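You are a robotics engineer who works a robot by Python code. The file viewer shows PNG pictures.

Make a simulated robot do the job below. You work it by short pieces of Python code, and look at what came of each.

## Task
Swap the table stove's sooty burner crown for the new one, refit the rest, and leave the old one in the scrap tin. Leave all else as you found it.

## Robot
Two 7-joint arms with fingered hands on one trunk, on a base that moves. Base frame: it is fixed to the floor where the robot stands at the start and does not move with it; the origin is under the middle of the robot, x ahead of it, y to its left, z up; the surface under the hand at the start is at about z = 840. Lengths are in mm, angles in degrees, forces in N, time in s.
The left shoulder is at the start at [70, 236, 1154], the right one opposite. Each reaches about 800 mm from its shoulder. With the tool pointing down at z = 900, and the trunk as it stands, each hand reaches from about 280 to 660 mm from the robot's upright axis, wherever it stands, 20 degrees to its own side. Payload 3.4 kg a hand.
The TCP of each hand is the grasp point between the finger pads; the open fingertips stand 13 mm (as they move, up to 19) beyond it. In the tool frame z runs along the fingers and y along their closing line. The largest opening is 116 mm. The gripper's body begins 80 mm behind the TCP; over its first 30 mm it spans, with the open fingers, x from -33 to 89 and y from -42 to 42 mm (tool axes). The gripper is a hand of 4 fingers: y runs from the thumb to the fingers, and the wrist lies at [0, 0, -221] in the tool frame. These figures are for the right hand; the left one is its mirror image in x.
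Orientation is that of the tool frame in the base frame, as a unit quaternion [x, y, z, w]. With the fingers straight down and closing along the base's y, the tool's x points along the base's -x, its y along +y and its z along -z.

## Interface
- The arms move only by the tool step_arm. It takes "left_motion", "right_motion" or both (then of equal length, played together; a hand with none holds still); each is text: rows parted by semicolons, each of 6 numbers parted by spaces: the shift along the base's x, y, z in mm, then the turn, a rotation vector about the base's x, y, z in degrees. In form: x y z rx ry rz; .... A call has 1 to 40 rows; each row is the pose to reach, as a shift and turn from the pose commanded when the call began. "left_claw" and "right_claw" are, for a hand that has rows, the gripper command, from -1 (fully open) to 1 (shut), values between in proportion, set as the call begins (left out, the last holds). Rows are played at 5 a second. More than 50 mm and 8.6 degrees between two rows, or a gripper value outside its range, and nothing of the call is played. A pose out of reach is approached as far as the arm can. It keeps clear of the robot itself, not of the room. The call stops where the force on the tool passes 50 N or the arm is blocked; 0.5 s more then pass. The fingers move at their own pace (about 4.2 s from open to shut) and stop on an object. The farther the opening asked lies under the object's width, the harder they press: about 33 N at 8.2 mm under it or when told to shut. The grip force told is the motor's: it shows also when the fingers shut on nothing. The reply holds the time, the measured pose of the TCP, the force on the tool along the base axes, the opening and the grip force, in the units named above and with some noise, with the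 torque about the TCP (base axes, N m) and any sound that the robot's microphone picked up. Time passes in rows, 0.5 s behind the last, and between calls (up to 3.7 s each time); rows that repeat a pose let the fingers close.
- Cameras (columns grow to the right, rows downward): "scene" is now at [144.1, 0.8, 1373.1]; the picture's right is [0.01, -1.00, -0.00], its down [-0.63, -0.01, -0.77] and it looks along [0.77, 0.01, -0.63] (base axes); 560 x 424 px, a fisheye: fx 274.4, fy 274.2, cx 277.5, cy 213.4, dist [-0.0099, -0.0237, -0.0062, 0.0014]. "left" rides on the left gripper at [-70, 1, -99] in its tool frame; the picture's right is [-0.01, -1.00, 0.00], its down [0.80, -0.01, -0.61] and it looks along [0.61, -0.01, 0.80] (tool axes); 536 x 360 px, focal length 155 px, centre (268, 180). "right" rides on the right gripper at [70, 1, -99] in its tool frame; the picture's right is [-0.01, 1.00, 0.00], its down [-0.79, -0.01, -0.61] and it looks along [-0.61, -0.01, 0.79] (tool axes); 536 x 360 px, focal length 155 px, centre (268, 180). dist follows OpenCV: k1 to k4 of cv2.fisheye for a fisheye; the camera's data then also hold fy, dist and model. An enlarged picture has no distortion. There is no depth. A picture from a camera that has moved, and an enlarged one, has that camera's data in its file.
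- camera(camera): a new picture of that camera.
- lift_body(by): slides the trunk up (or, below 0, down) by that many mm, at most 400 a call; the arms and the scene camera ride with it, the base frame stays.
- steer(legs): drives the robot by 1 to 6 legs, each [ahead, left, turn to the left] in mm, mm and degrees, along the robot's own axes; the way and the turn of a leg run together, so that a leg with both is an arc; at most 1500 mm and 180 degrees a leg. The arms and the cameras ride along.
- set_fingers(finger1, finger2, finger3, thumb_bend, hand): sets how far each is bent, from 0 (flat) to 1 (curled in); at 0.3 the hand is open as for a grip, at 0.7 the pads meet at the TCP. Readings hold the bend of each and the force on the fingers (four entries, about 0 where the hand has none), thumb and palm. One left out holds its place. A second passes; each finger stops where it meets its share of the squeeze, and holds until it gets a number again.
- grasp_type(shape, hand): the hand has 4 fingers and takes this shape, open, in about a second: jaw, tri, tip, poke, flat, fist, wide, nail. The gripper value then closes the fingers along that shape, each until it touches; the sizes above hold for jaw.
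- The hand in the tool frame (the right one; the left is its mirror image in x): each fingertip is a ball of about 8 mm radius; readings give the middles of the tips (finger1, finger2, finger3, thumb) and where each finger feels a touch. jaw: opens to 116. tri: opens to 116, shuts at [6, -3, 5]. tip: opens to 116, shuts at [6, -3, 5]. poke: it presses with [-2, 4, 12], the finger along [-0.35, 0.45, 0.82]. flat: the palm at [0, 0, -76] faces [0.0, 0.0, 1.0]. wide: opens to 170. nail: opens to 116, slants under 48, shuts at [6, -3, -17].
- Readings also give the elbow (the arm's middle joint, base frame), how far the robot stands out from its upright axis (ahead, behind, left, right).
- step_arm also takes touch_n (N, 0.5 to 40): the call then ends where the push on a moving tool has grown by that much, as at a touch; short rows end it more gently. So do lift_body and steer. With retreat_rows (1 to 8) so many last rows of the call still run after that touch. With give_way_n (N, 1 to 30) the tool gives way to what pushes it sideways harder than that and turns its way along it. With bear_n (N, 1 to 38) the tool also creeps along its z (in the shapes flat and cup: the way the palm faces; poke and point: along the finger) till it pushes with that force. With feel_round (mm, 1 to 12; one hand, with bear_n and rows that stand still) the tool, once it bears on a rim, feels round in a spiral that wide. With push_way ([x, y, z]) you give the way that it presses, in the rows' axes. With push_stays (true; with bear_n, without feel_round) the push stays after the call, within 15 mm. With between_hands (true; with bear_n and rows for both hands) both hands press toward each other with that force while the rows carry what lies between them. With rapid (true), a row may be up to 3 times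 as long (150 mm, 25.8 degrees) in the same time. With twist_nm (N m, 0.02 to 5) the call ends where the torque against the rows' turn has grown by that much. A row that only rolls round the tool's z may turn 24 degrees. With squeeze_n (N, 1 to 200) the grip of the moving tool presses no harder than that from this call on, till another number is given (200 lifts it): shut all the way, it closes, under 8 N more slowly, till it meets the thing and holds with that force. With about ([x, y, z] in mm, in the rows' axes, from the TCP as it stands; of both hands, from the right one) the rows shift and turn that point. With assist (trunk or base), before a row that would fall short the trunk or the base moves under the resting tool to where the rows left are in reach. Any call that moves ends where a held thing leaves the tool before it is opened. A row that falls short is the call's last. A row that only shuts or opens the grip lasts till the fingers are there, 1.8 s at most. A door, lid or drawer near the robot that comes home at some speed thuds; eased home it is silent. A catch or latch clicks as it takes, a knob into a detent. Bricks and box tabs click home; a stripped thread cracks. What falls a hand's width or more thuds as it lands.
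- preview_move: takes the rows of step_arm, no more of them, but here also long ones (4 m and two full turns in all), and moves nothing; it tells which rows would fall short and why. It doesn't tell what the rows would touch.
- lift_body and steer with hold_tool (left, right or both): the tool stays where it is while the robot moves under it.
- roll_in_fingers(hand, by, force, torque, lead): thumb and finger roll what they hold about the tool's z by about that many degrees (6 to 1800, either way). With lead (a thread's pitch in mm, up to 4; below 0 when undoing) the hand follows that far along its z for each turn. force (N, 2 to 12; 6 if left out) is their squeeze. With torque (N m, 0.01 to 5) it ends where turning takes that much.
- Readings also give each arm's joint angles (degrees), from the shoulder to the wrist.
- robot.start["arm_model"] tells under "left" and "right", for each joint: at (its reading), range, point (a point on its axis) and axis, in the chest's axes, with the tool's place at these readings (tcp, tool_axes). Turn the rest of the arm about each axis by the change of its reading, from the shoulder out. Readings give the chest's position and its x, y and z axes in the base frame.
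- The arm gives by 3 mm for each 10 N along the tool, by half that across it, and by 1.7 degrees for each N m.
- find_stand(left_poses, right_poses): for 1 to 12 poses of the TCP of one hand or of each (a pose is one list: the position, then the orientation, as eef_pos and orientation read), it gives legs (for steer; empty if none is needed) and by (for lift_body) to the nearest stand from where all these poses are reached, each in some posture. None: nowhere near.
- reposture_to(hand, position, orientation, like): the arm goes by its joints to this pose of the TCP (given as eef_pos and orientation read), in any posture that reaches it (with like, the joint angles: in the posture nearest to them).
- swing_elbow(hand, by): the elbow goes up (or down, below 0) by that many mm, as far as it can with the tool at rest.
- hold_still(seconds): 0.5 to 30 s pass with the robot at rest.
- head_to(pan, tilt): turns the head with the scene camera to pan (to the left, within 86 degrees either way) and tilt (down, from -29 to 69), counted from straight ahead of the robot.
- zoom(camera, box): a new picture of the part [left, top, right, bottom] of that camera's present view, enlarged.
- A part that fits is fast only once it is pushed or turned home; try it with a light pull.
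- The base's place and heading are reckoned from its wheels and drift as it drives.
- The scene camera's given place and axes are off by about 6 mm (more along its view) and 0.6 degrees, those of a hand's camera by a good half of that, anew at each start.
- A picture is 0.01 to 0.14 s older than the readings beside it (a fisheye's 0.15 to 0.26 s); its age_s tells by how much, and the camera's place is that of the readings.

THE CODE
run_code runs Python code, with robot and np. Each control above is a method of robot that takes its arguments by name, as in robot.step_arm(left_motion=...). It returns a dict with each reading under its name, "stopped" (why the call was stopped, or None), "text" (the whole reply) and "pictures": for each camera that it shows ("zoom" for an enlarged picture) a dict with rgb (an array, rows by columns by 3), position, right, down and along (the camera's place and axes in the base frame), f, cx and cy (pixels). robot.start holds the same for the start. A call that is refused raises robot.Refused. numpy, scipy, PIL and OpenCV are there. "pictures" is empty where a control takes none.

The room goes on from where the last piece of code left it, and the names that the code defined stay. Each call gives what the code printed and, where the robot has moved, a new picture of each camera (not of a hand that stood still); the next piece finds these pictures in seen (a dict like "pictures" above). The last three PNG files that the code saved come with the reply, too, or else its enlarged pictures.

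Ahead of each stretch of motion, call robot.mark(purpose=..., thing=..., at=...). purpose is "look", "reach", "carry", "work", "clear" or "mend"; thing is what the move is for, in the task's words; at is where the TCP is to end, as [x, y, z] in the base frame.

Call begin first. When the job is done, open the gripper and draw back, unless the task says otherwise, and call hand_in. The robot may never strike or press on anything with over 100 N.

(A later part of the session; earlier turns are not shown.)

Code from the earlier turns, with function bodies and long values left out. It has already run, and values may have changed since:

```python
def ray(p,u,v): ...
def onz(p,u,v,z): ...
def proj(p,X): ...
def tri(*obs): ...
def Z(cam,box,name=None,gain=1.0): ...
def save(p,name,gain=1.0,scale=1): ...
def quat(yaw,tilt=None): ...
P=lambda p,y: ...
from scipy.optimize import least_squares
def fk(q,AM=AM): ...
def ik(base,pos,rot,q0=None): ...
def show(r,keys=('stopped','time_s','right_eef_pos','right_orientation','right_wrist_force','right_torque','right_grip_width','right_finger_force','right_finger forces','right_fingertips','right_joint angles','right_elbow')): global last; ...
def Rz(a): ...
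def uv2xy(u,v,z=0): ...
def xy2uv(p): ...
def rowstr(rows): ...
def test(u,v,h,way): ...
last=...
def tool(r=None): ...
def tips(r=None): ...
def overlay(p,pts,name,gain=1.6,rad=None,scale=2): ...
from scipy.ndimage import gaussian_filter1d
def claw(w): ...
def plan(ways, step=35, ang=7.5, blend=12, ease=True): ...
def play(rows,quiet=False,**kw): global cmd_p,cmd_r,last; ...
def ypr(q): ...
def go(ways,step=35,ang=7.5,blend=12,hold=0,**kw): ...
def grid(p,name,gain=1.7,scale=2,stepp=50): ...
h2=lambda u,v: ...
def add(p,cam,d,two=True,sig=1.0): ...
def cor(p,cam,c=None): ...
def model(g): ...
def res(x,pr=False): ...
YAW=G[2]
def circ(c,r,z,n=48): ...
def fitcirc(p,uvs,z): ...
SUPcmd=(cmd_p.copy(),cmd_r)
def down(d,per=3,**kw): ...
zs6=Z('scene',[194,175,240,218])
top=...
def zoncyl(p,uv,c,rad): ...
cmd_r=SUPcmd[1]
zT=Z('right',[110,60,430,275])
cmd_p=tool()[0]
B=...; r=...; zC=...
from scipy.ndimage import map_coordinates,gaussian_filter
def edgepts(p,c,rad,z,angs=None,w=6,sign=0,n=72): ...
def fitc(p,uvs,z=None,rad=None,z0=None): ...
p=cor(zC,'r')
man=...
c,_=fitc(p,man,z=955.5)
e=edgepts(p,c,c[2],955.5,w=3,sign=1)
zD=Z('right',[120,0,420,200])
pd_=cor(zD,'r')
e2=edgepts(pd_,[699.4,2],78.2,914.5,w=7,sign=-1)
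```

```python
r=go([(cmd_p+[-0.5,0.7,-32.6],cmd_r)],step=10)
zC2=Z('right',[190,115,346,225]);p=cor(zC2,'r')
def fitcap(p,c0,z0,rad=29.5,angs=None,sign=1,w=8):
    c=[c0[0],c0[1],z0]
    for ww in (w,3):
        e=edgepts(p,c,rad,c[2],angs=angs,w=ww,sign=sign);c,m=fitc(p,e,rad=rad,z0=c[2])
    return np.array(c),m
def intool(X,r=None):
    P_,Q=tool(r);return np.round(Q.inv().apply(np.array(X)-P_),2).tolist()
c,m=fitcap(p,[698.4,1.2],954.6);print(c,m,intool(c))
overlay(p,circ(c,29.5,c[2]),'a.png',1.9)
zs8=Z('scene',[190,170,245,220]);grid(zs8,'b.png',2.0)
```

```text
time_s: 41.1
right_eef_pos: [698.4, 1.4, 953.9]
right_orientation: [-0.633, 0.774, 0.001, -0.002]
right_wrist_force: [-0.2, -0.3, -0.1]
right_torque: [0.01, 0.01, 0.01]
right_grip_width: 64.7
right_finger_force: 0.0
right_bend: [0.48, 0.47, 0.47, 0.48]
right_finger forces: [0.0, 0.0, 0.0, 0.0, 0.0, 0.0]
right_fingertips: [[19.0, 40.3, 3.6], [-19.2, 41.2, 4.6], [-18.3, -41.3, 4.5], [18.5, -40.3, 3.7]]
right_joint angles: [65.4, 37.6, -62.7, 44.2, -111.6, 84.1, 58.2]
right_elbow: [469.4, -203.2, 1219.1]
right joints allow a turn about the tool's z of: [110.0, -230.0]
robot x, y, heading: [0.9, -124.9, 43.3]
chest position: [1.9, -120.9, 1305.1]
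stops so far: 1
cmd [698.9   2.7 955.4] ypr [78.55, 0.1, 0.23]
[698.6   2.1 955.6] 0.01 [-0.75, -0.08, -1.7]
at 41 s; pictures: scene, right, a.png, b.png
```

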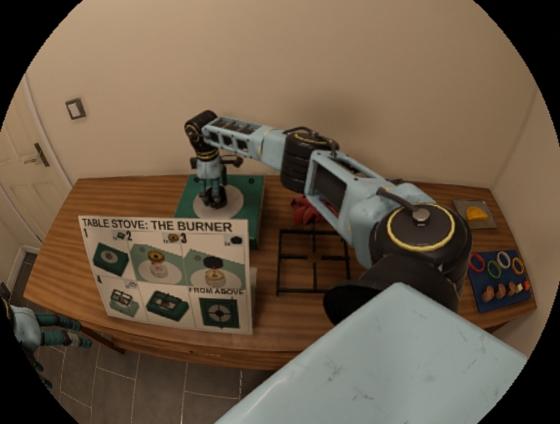

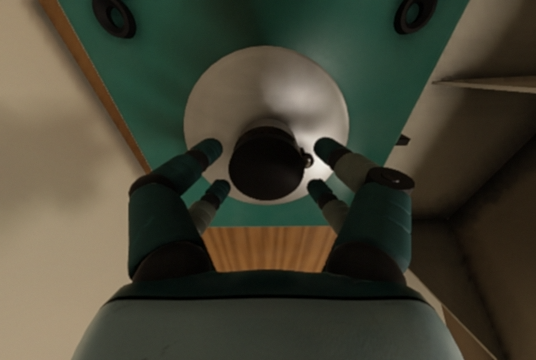

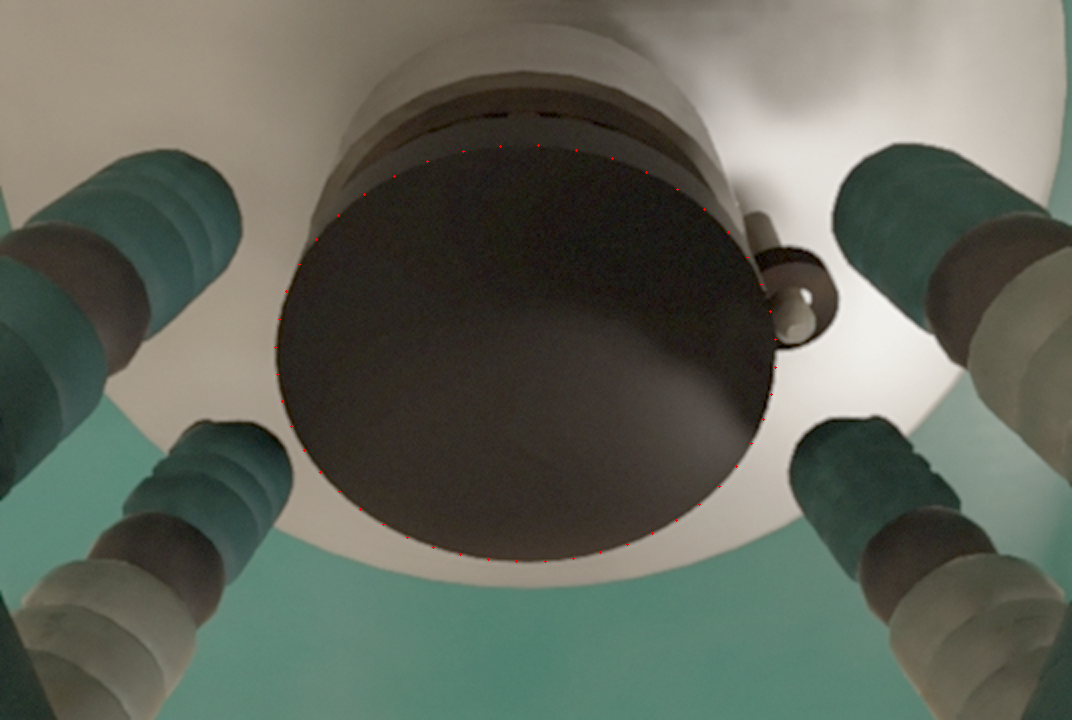

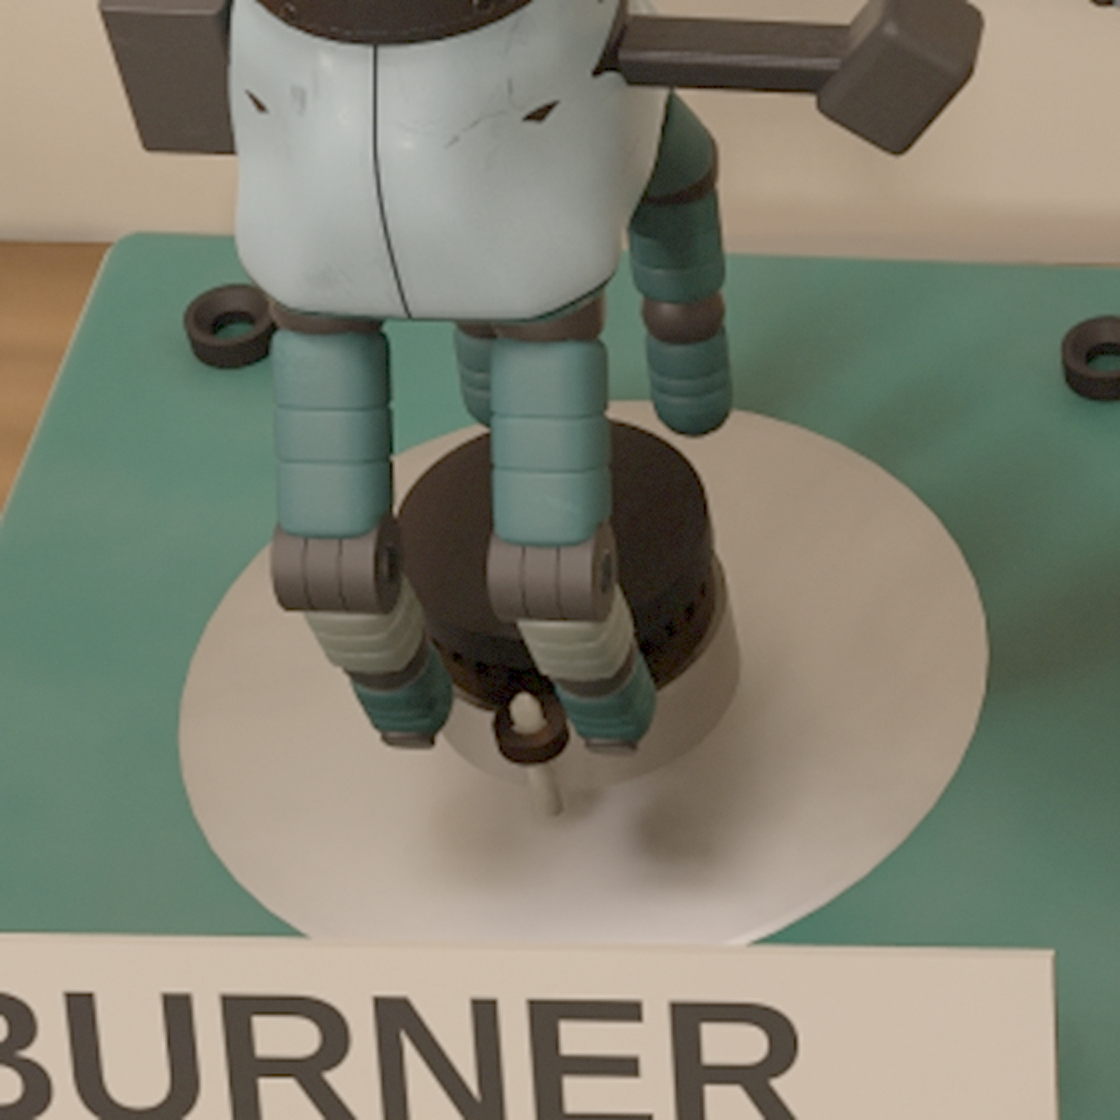

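```python
r=play(np.array([[0.1,0.5,2.8,0,0,0]]*5),right_claw=claw(38),squeeze_n=7)
zC3=Z('right',[190,115,346,225]);p=cor(zC3,'r')
c,m=fitcap(p,[698.6,2.1],955.6);print(c,m,intool(c))
overlay(p,circ(c,29.5,c[2]),'a.png',1.9)
zs8=Z('scene',[190,170,245,220]);grid(zs8,'b.png',2.0)
```

```text
time_s: 42.8
right_eef_pos: [698.9, 2.6, 956.7]
right_orientation: [-0.633, 0.774, 0.001, -0.002]
right_wrist_force: [0.1, 0.2, -0.5]
right_mean force: [0.01, -0.11, 0.02]
right_torque: [0.02, -0.03, -0.02]
right_grip_width: 44.1
right_finger_force: 7.2
right_bend: [0.55, 0.55, 0.55, 0.55]
right_finger forces: [4.3, 4.4, 4.4, 0.1, 4.3, 0.0]
right_fingertips: [[18.3, 29.4, 4.5], [-18.6, 29.8, 4.8], [-18.8, -30.5, 5.1], [18.4, -29.6, 3.6]]
right_touch: [[16.9, 24.0, 4.0], [-15.4, 24.9, 3.9], [-16.4, -25.0, 4.7], [15.7, -23.9, 4.6]]
right_joint angles: [65.7, 37.5, -62.8, 44.2, -111.6, 84.3, 58.3]
right_elbow: [469.4, -202.9, 1219.3]
right joints allow a turn about the tool's z of: [110.0, -230.0]
robot x, y, heading: [0.9, -124.9, 43.3]
chest position: [2.3, -120.9, 1305.1]
stops so far: 1
cmd [699.    3.2 958.2] ypr [78.55, 0.1, 0.23]
[698.5   2.5 956.7] 0.08 [0.2, 0.36, 0.02]
at 43 s; pictures: scene, right, a.png, b.png
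```

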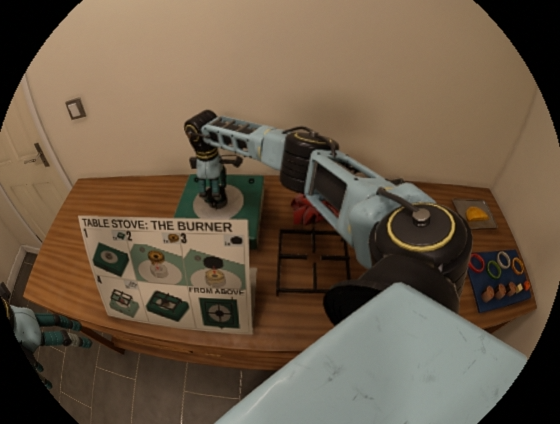

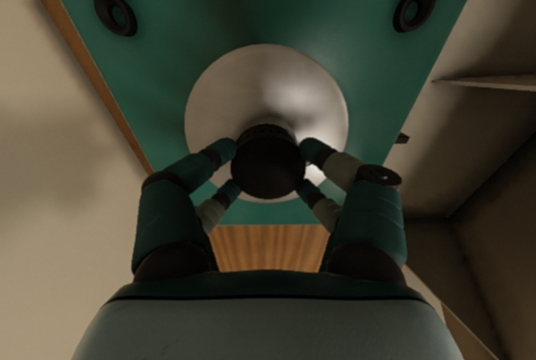

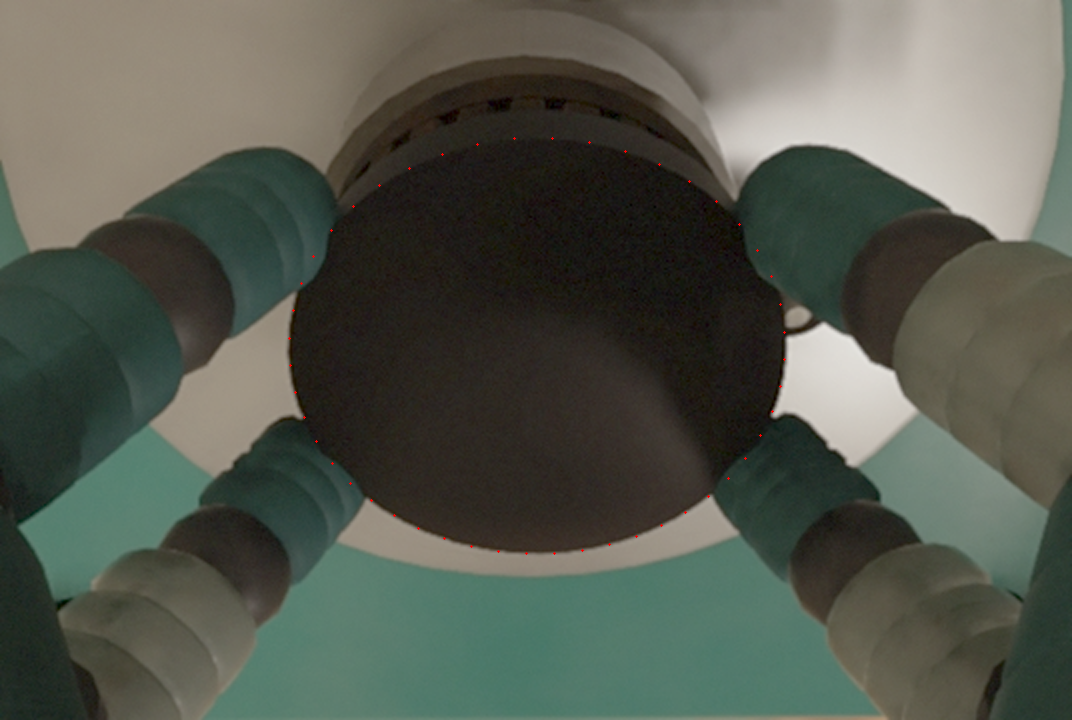

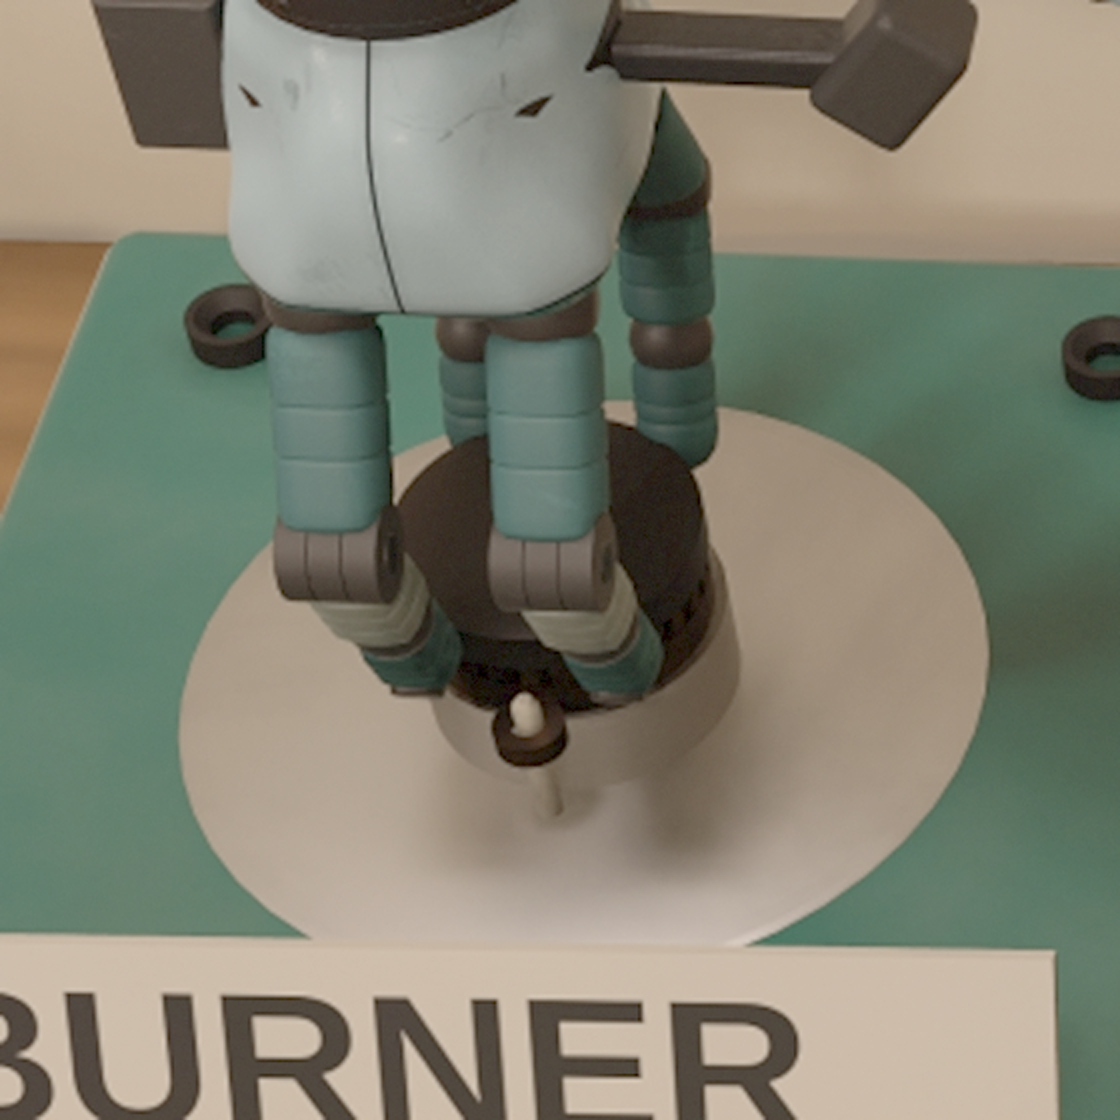

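```python
CAPg=tool();CAPcmd=(cmd_p.copy(),cmd_r);RCAP=seen['right']
robot.mark(purpose='carry',thing='burner cap',at=[520,-440,855])
r=go([(cmd_p+[0,0,12],cmd_r)],step=6)
zC4=Z('right',[190,115,346,225]);grid(zC4,'a.png',1.9)
zs9=Z('scene',[190,170,245,220]);grid(zs9,'b.png',2.2)
```

```text
time_s: 44.1
right_eef_pos: [698.9, 2.9, 969.3]
right_orientation: [-0.633, 0.774, 0.001, -0.002]
right_wrist_force: [-0.3, 0.1, -1.7]
right_torque: [-0.04, -0.01, 0.02]
right_grip_width: 44.1
right_finger_force: 6.8
right_bend: [0.55, 0.55, 0.55, 0.55]
right_finger forces: [4.3, 4.5, 4.3, 0.1, 4.3, 0.0]
right_fingertips: [[18.3, 29.4, 4.5], [-18.6, 29.8, 4.8], [-18.8, -30.5, 5.1], [18.4, -29.6, 3.6]]
right_touch: [[15.9, 23.9, 4.1], [-16.4, 24.9, 4.3], [-15.9, -24.9, 4.6], [16.1, -24.4, 3.2]]
right_joint angles: [66.6, 38.4, -62.6, 45.9, -111.4, 86.0, 59.0]
right_elbow: [470.6, -203.7, 1225.3]
right joints allow a turn about the tool's z of: [110.0, -230.0]
robot x, y, heading: [0.9, -124.9, 43.3]
chest position: [2.3, -121.0, 1305.1]
stops so far: 1
cmd [699.    3.2 970.2] ypr [78.55, 0.1, 0.23]
at 44 s; pictures: scene, right, a.png, b.png
```

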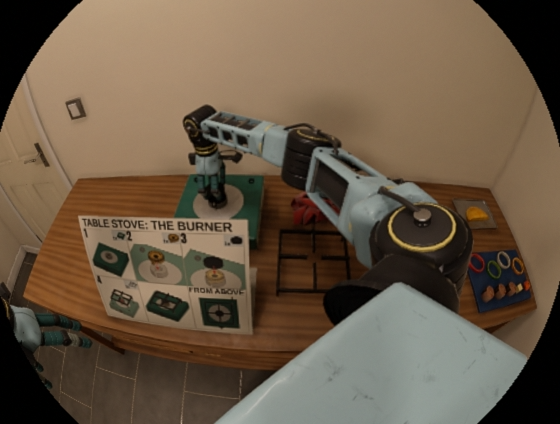

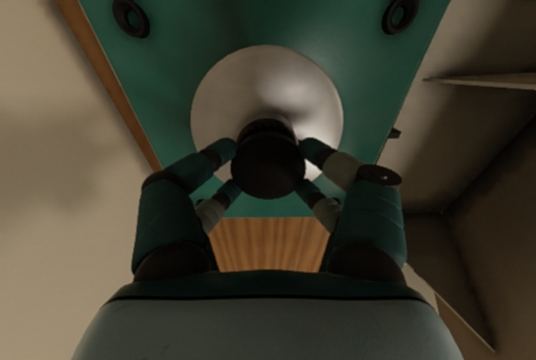

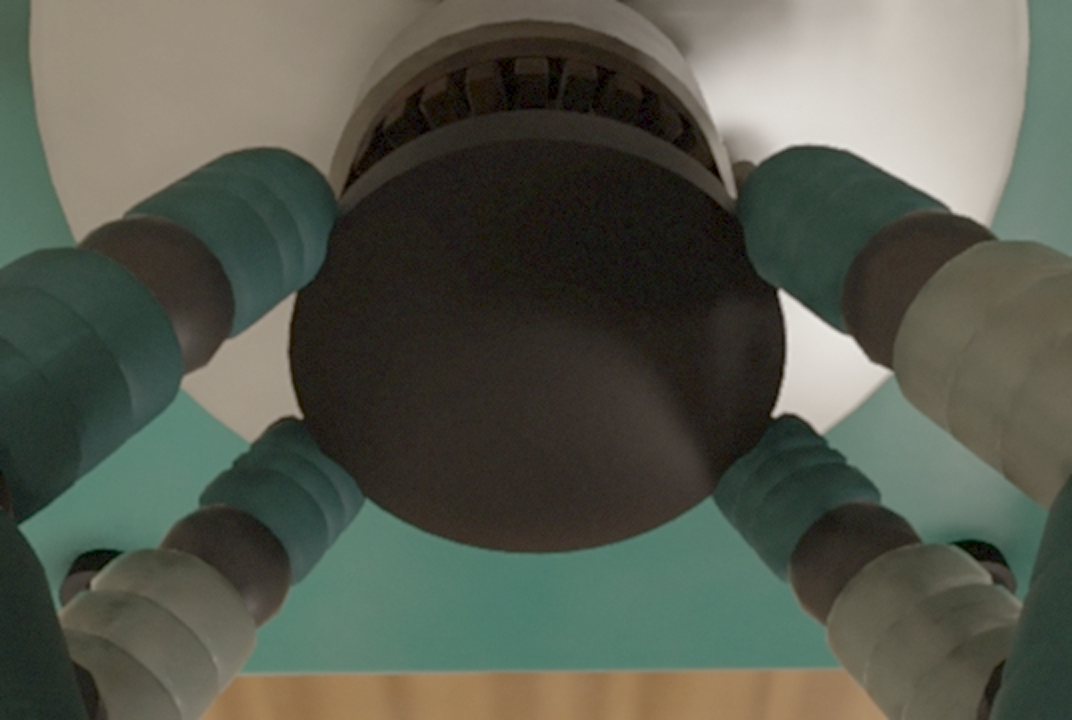

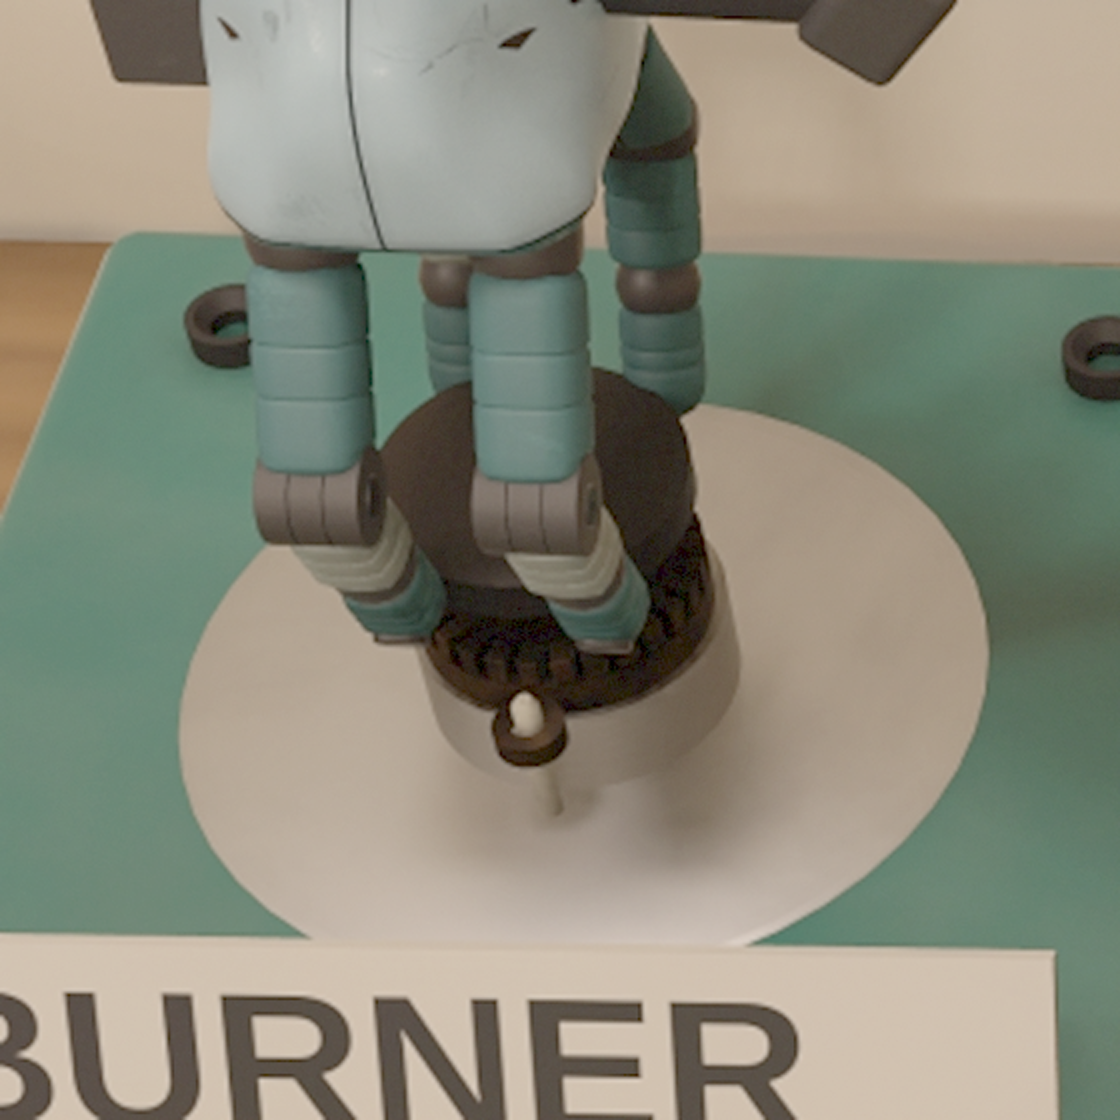

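```python
qF=quat(YAW)
ways=[(cmd_p+[0,0,22],cmd_r),([610,-215,995],quat(38)),([522,-435,935],quat(-5)),([520,-440,868],qF)]
rows=plan(ways,step=36,blend=14);print(len(rows));pv=robot.preview_move(right_motion=rowstr(rows));print(pv['text'])
if 'every row' in pv['text']:
    r=play(rows,quiet=True);print(r['stopped'],r['right_eef_pos'],r['right_finger forces'],r['right_wrist_force'])
    if not r['stopped']:
        r=down(20,2,touch_n=2.5)
    zC5=Z('right',[190,115,346,225]);grid(zC5,'a.png',1.9)
    zs10=Z('scene',[196,178,238,218]);grid(zs10,'b.png',2.2)
```

```text
18
every row is in reach
right fingertips at the last pose, as now bent (base frame): [[507.0, -408.0, 863.0], [545.0, -416.0, 862.0], [533.0, -474.0, 862.0], [495.0, -467.0, 863.0]]
None [519.3, -442.7, 869.7] [4.3, 4.4, 4.4, 0.0, 4.4, 0.0] [-0.2, -1.8, -1.4]
time_s: 51.0
right_eef_pos: [520.4, -441.5, 854.0]
right_orientation: [0.099, 0.995, 0.0, -0.002]
right_wrist_force: [0.0, 0.8, 0.2]
right_torque: [0.01, -0.01, 0.02]
right_grip_width: 44.5
right_finger_force: 7.4
right_bend: [0.55, 0.55, 0.55, 0.55]
right_finger forces: [4.5, 4.7, 4.4, 0.1, 4.6, 0.0]
right_fingertips: [[18.5, 28.7, 4.5], [-19.2, 31.3, 3.9], [-18.8, -30.5, 5.1], [18.4, -29.6, 3.6]]
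right_touch: [[16.0, 24.5, 4.5], [-15.9, 25.2, 3.5], [-15.9, -25.7, 4.9], [15.0, -24.7, 4.3]]
right_joint angles: [36.2, 106.9, -101.1, 95.9, -71.5, 27.1, 120.9]
right_elbow: [371.7, -463.4, 1343.0]
right joints allow a turn about the tool's z of: [50.0, -290.0]
robot x, y, heading: [0.9, -124.9, 43.3]
chest position: [0.4, -122.4, 1302.7]
stops so far: 1
stopped in row 9 (right hand): the force on the tool changed by as much as was asked; the commanded pose now lies on the row's line, as far along as the tool got
cmd [ 520.4 -441.5  854. ] ypr [-11.36, 0.23, -0.02]
at 51 s; pictures: scene, right, a.png, b.png
```

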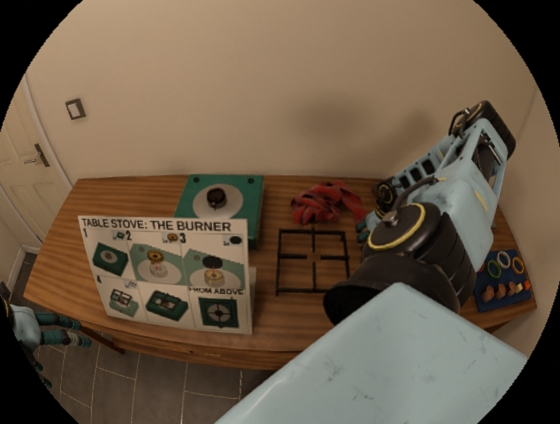

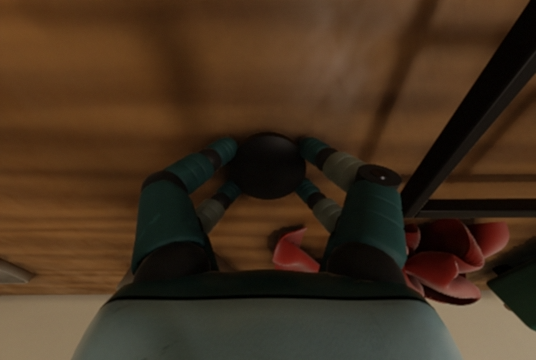

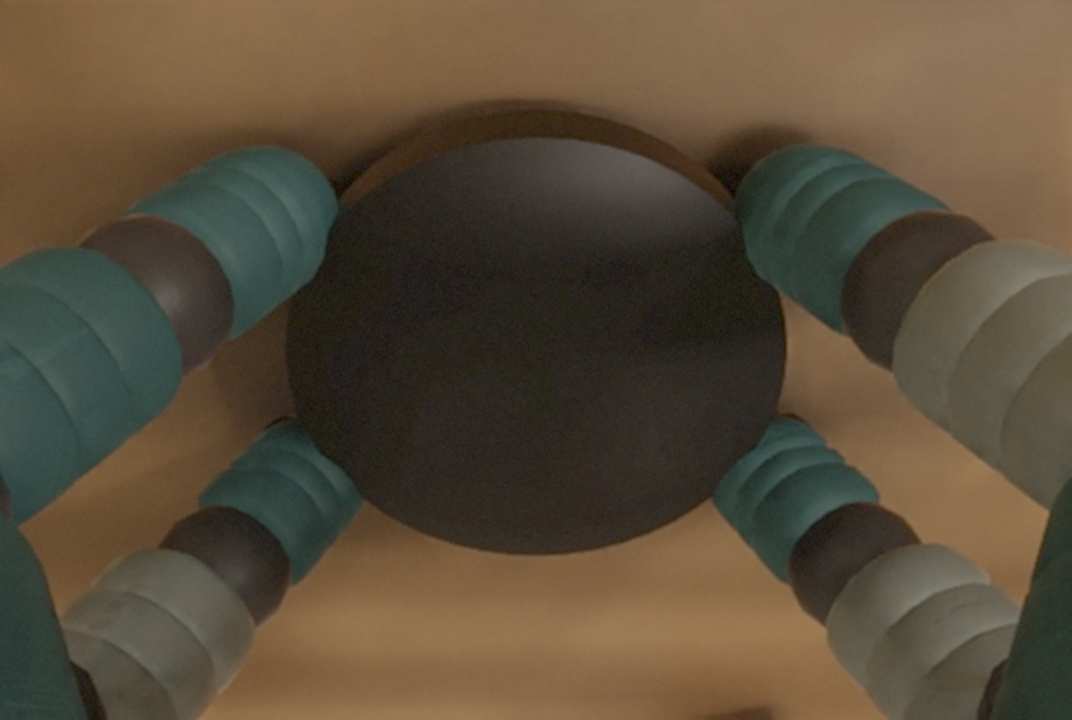

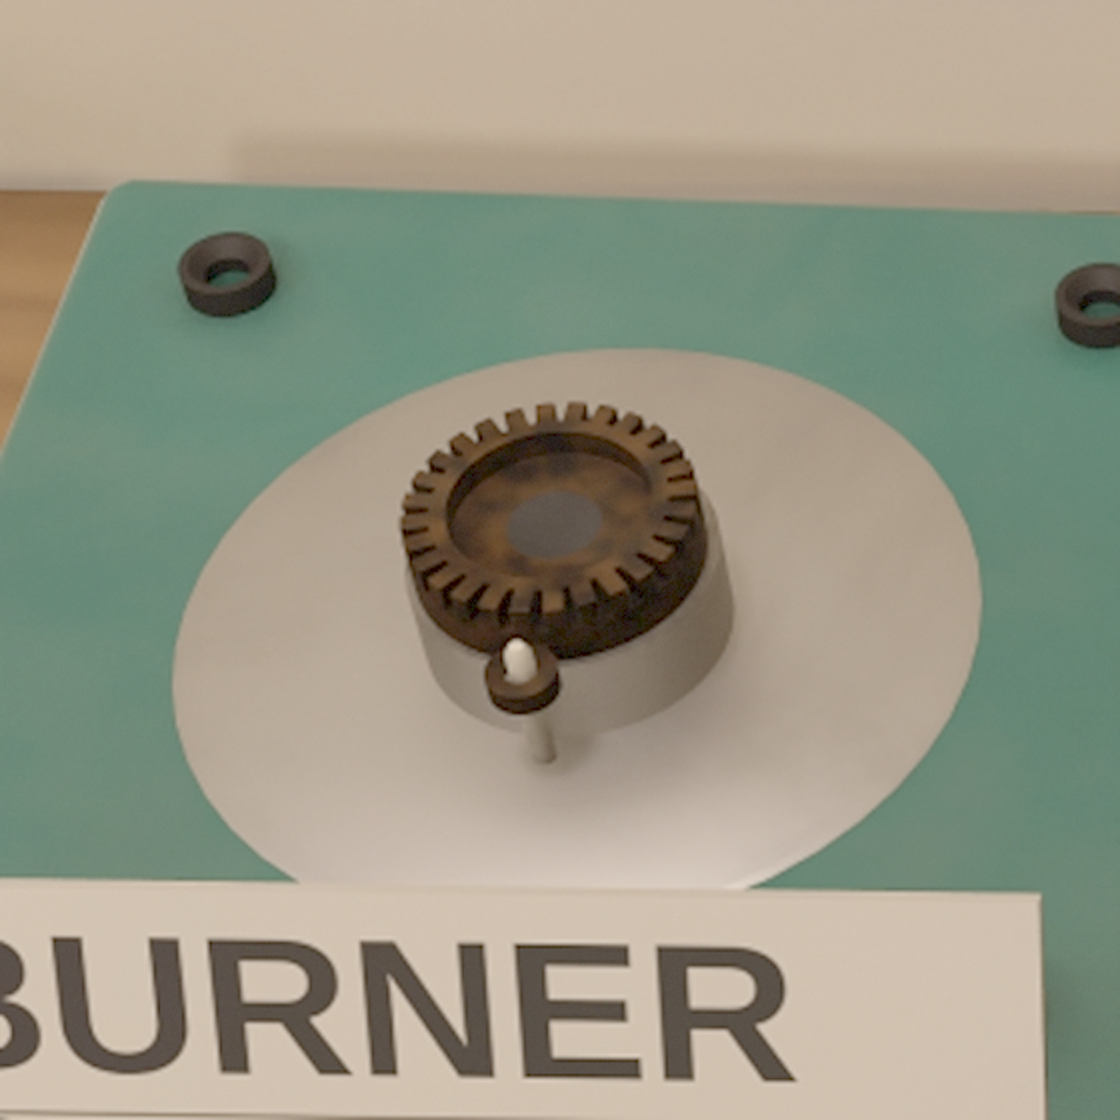

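```python
cmd_r=qF
robot.mark(purpose='clear',thing='burner cap',at=[520,-440,940])
r=play(np.array([[0,0,0.5,0,0,0]]*2),right_claw=claw(63),quiet=True);print(r['right_eef_pos'],r['right_grip_width'],r['right_wrist_force'])
zC6=Z('right',[190,115,346,225]);p=cor(zC6,'r');c,m=fitcap(p,[520.4,-441.5],854,sign=0);print(c,m,intool(c));CAPT=c;CAPTtool=tool()
overlay(p,circ(c,29.5,c[2]),'c.png',1.9)
if r['right_grip_width']>56:
    cmd_p=tool()[0]
    B=np.array([698.8,2.0,0])
    robot.mark(purpose='reach',thing='sooty burner crown',at=[698.8,2,947])
    ways=[(cmd_p+[0,0,85],qF),([620,-205,1000],qF),([692,-15,1002],qF),(B+[0,0,978],qF)]
    rows=plan(ways,step=38,blend=14);pv=robot.preview_move(right_motion=rowstr(rows));print(pv['text'])
    if 'every row' in pv['text']:
        r=play(rows)
        zO=Z('right',[200,100,335,190]);grid(zO,'a.png',2.0)
        zs11=Z('scene',[190,165,250,220]);grid(zs11,'b.png',2.0)
```

```text
[519.2, -441.7, 854.4] 62.2 [0.5, 0.8, 0.1]
[ 519.9 -441.7  855.6] 0.05 [-0.69, 0.15, -1.25]
every row is in reach
right fingertips at the last pose, as now bent (base frame): [[689.0, 45.0, 974.0], [726.0, 37.0, 974.0], [710.0, -39.0, 973.0], [673.0, -33.0, 974.0]]
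time_s: 56.4
right_eef_pos: [699.0, 3.5, 978.4]
right_orientation: [0.099, 0.995, -0.001, -0.002]
right_wrist_force: [-0.5, -0.1, -0.3]
right_torque: [0.01, 0.02, 0.01]
right_grip_width: 62.7
right_finger_force: 0.0
right_bend: [0.49, 0.48, 0.48, 0.48]
right_finger forces: [0.0, 0.0, 0.0, 0.0, 0.0, 0.1]
right_fingertips: [[19.3, 38.6, 4.2], [-18.9, 39.5, 4.4], [-18.4, -39.3, 5.6], [19.1, -40.1, 4.2]]
right_joint angles: [65.1, 37.0, -55.7, 45.7, -116.7, 89.0, 147.9]
right_elbow: [469.3, -198.8, 1221.3]
right joints allow a turn about the tool's z of: [20.0, -320.0]
robot x, y, heading: [0.9, -124.9, 43.3]
chest position: [2.2, -120.3, 1305.4]
stops so far: 1
cmd [698.8   2.  978. ] ypr [-11.36, 0.22, -0.14]
at 56 s; pictures: scene, right, c.png, a.png, b.png
```

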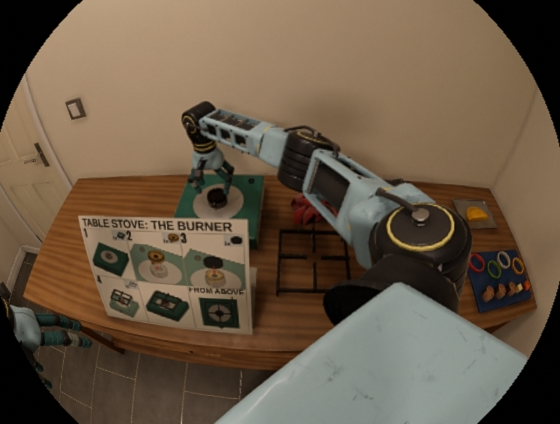

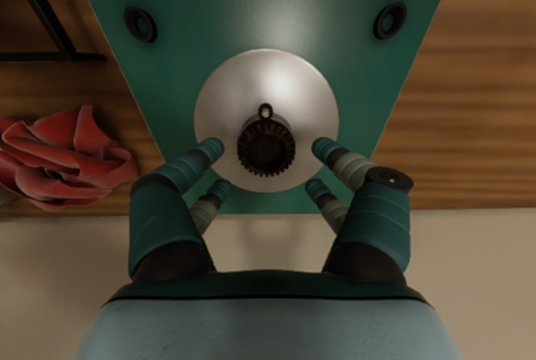

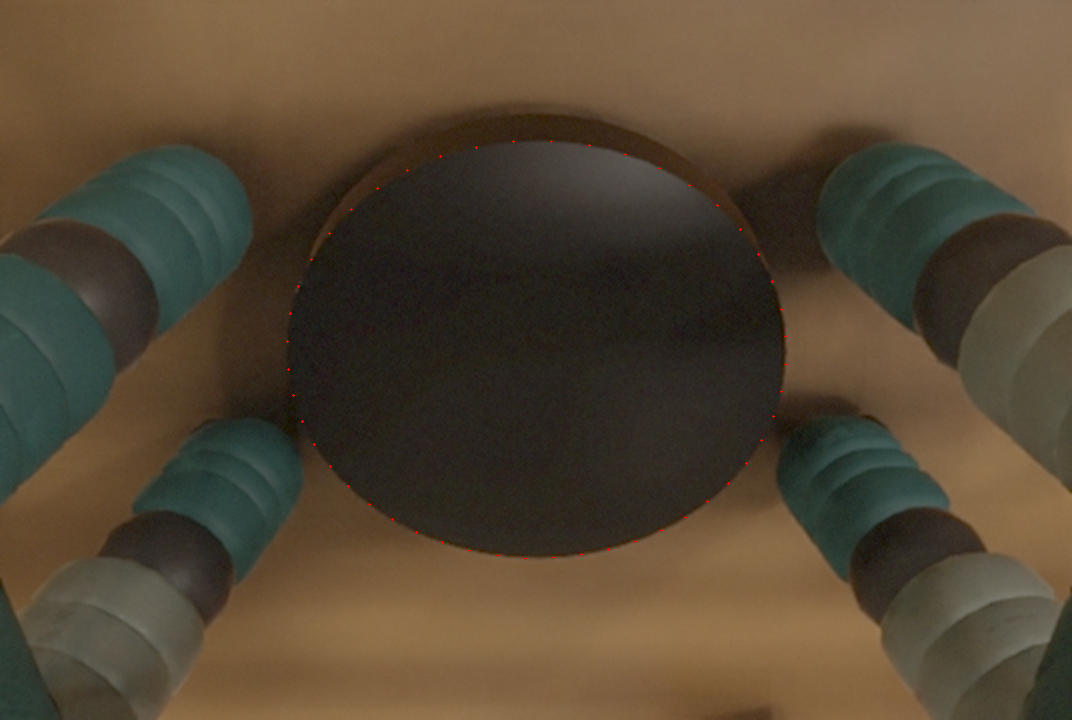

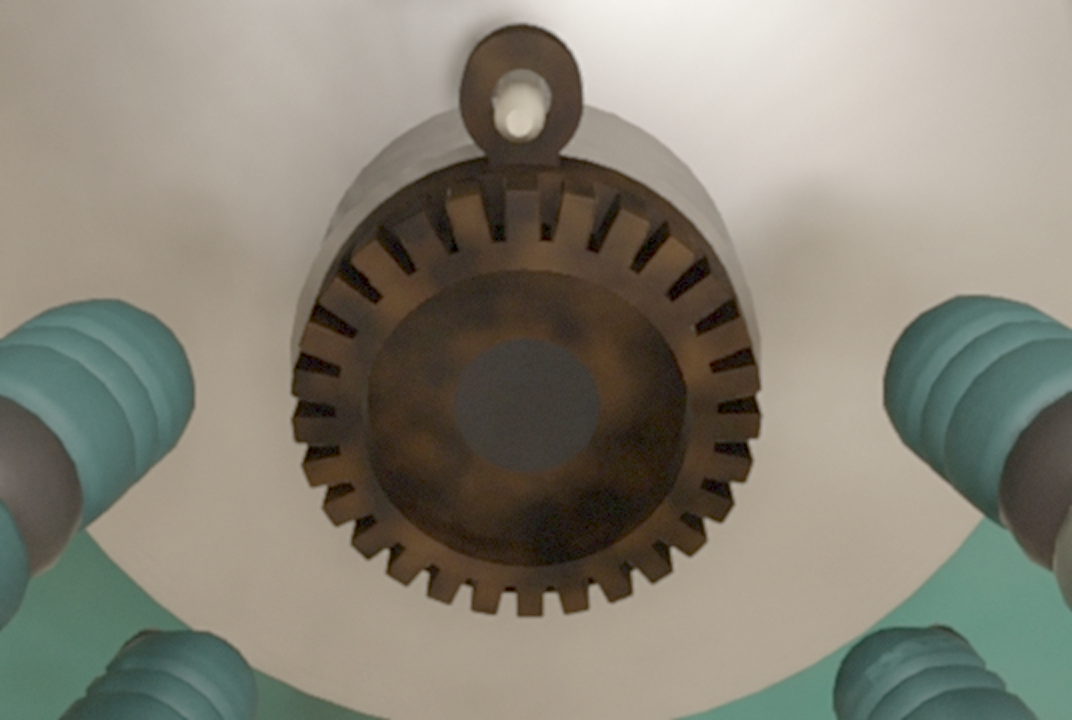

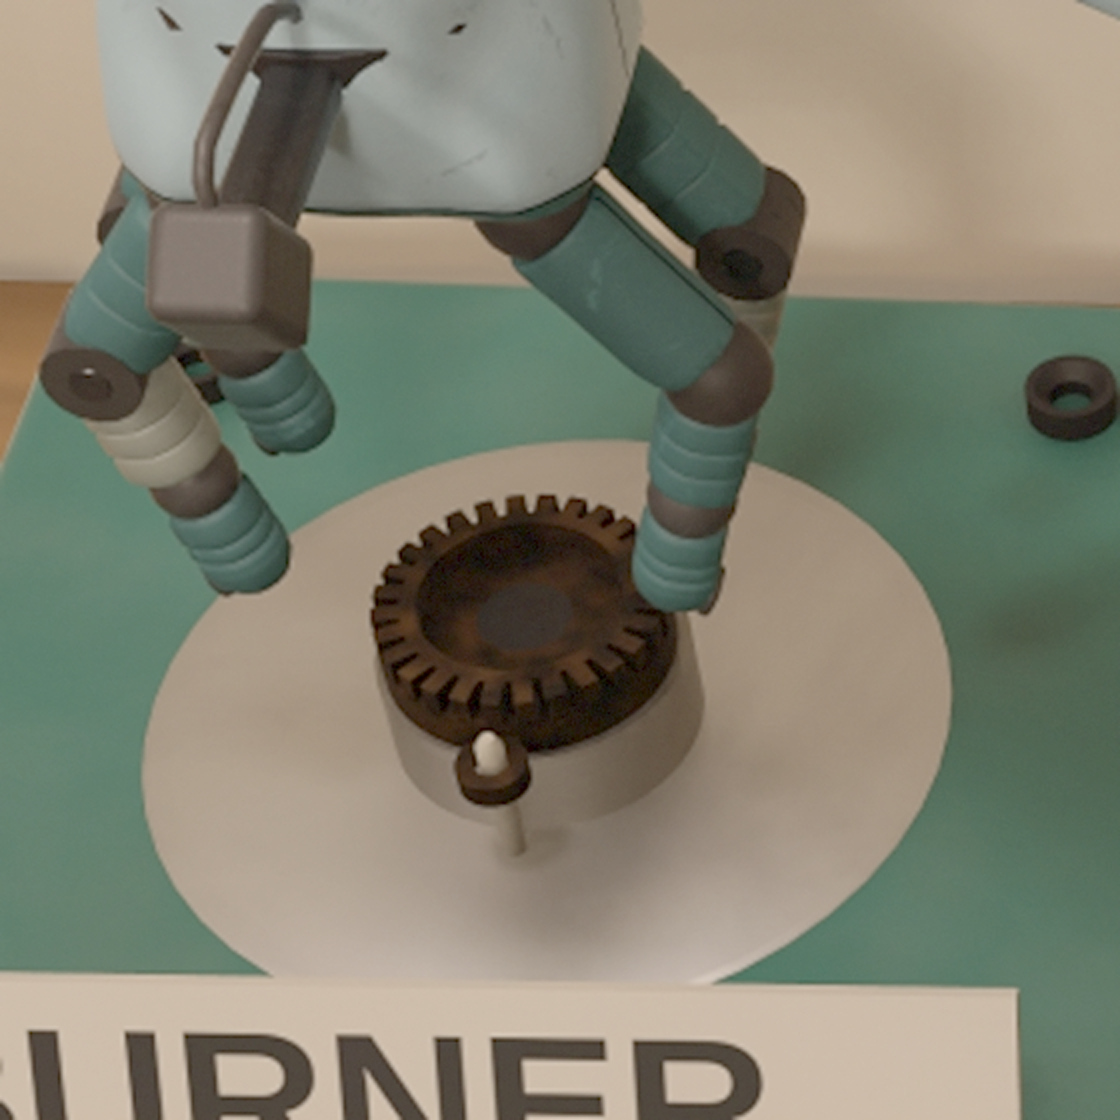

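```python
rO=last;RO=seen['right'];p=cor(zO,'r')
outer=[h2(*uv) for uv in [(523,189),(583,195),(640,215),(688,248),(724,286),(758,380),(760,428),(750,472),(729,514),(697,548),(662,577),(622,598),(576,611),(530,616),(484,613),(439,601),(397,580),(360,552),(328,518),(306,477),(295,433),(294,384),(303,336),(326,289),(361,249),(408,216),(464,196)]]
inner=[h2(*uv) for uv in [(368,420),(400,325),(460,281),(525,269),(600,285),(660,338),(686,420),(665,495),(600,549),(530,566),(450,547),(390,495)]]
for z in (946,948.5,951): print(z,'outer',fitc(p,outer,z=z),'inner',fitc(p,inner,z=z))
gr=[h2(*uv) for uv in [(454,405),(527,338),(600,405),(527,472),(476,357),(579,453)]]
for z in (940,942,944): print('grey',z,fitc(p,gr,z=z))
ey=[h2(*uv) for uv in [(460,95),(522,25),(582,95),(478,45),(566,45),(475,138),(568,140)]];eh=[h2(*uv) for uv in [(492,100),(521,70),(551,100),(500,79),(543,79)]]
for z in (936,938.5): print('eye',z,fitc(p,ey,z=z),fitc(p,eh,z=z))
print('pin',onz(p,*h2(519,122),944.4))
zD2=Z('right',[110,0,425,212]);pd_=cor(zD2,'r')
e2=edgepts(pd_,[699.4,2],78.2,914.5,w=7,sign=-1)
for z in (912,914.5,917): print('dish',z,fitc(pd_,e2,z=z))
```

```text
946 outer ([698.13, 1.89, 27.92], 0.08) inner ([698.41, 1.83, 19.4], 0.11)
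948.5 outer ([696.9, 2.2, 27.4], 0.08) inner ([697.17, 2.14, 19.04], 0.11)
951 outer ([695.66, 2.5, 26.87], 0.07) inner ([695.93, 2.44, 18.67], 0.11)
grey 940 ([698.56, 1.81, 9.05], 0.02)
grey 942 ([697.61, 2.04, 8.92], 0.02)
grey 944 ([696.66, 2.27, 8.79], 0.02)
eye 936 ([663.92, 8.88, 6.87], 0.07) ([664.56, 8.68, 3.24], 0.02)
eye 938.5 ([663.37, 9.04, 6.75], 0.06) ([664.0, 8.84, 3.18], 0.02)
pin [664.6   8.5 944.4]
dish 912 ([698.44, 1.34, 78.6], 0.09)
dish 914.5 ([697.45, 1.59, 77.42], 0.09)
dish 917 ([696.46, 1.84, 76.24], 0.09)
at 56 s; pictures: 102_zoom.png
```

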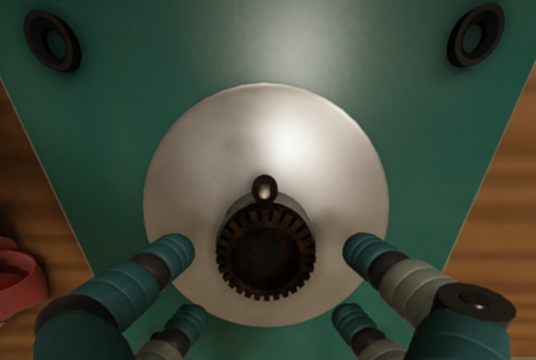

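```python
r=go([(cmd_p+[-1.5,-1.3,-30.5],cmd_r)],step=10)
zO2=Z('right',[190,105,346,215]);grid(zO2,'a.png',2.0);rO2=last
d=np.array([697.5,2.1,947])-tool()[0];print(d)
if np.abs(d).max()<4:
    r=play(np.array([list(d)+[0,0,0]]*4),right_claw=claw(33),squeeze_n=7.9)
    zO3=Z('right',[190,105,346,215]);grid(zO3,'b.png',2.0);rO3=last
    zs12=Z('scene',[190,170,245,220]);grid(zs12,'c.png',2.2)
    zO3w=Z('right',[110,0,425,212])
```

```text
time_s: 58.7
right_eef_pos: [697.7, 2.4, 947.9]
right_orientation: [0.099, 0.995, -0.001, -0.002]
right_wrist_force: [0.1, -0.7, 0.3]
right_torque: [0.02, -0.01, -0.03]
right_grip_width: 62.7
right_finger_force: 0.0
right_bend: [0.49, 0.48, 0.48, 0.48]
right_finger forces: [0.0, 0.1, 0.1, 0.0, 0.0, 0.0]
right_fingertips: [[19.3, 38.6, 4.2], [-18.9, 39.5, 4.4], [-18.4, -39.3, 5.6], [19.1, -40.1, 4.2]]
right_joint angles: [62.8, 35.7, -56.2, 42.7, -116.9, 85.0, 146.7]
right_elbow: [466.2, -194.8, 1210.5]
right joints allow a turn about the tool's z of: [30.0, -320.0]
robot x, y, heading: [0.9, -124.9, 43.3]
chest position: [2.2, -120.1, 1305.4]
stops so far: 1
cmd [697.3   0.7 947.5] ypr [-11.36, 0.22, -0.14]
[-0.2 -0.3 -0.9]
time_s: 60.1
right_eef_pos: [697.8, 2.4, 947.5]
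right_orientation: [0.099, 0.995, -0.001, -0.002]
right_wrist_force: [1.6, 1.9, 0.6]
right_mean force: [1.38, 2.07, -0.22]
right_torque: [0.01, -0.01, -0.03]
right_grip_width: 40.1
right_finger_force: 7.6
right_bend: [0.57, 0.56, 0.56, 0.56]
right_finger forces: [6.4, 7.2, 5.9, 0.0, 4.5, 0.0]
right_fingertips: [[18.9, 26.1, 3.9], [-19.6, 28.2, 5.4], [-18.4, -27.9, 4.6], [19.0, -26.9, 4.2]]
right_touch: [[13.8, 23.1, 5.6], [-14.5, 23.9, 5.1], [-14.5, -24.2, 5.2], [15.4, -22.5, 4.5]]
right_joint angles: [62.6, 36.0, -56.1, 43.2, -116.9, 85.0, 146.8]
right_elbow: [465.0, -199.1, 1208.7]
right joints allow a turn about the tool's z of: [30.0, -320.0]
robot x, y, heading: [0.9, -124.9, 43.3]
chest position: [2.8, -119.6, 1303.5]
stops so far: 1
cmd [697.1   0.4 946.6] ypr [-11.36, 0.22, -0.14]
at 60 s; pictures: scene, right, a.png, b.png, c.png
```

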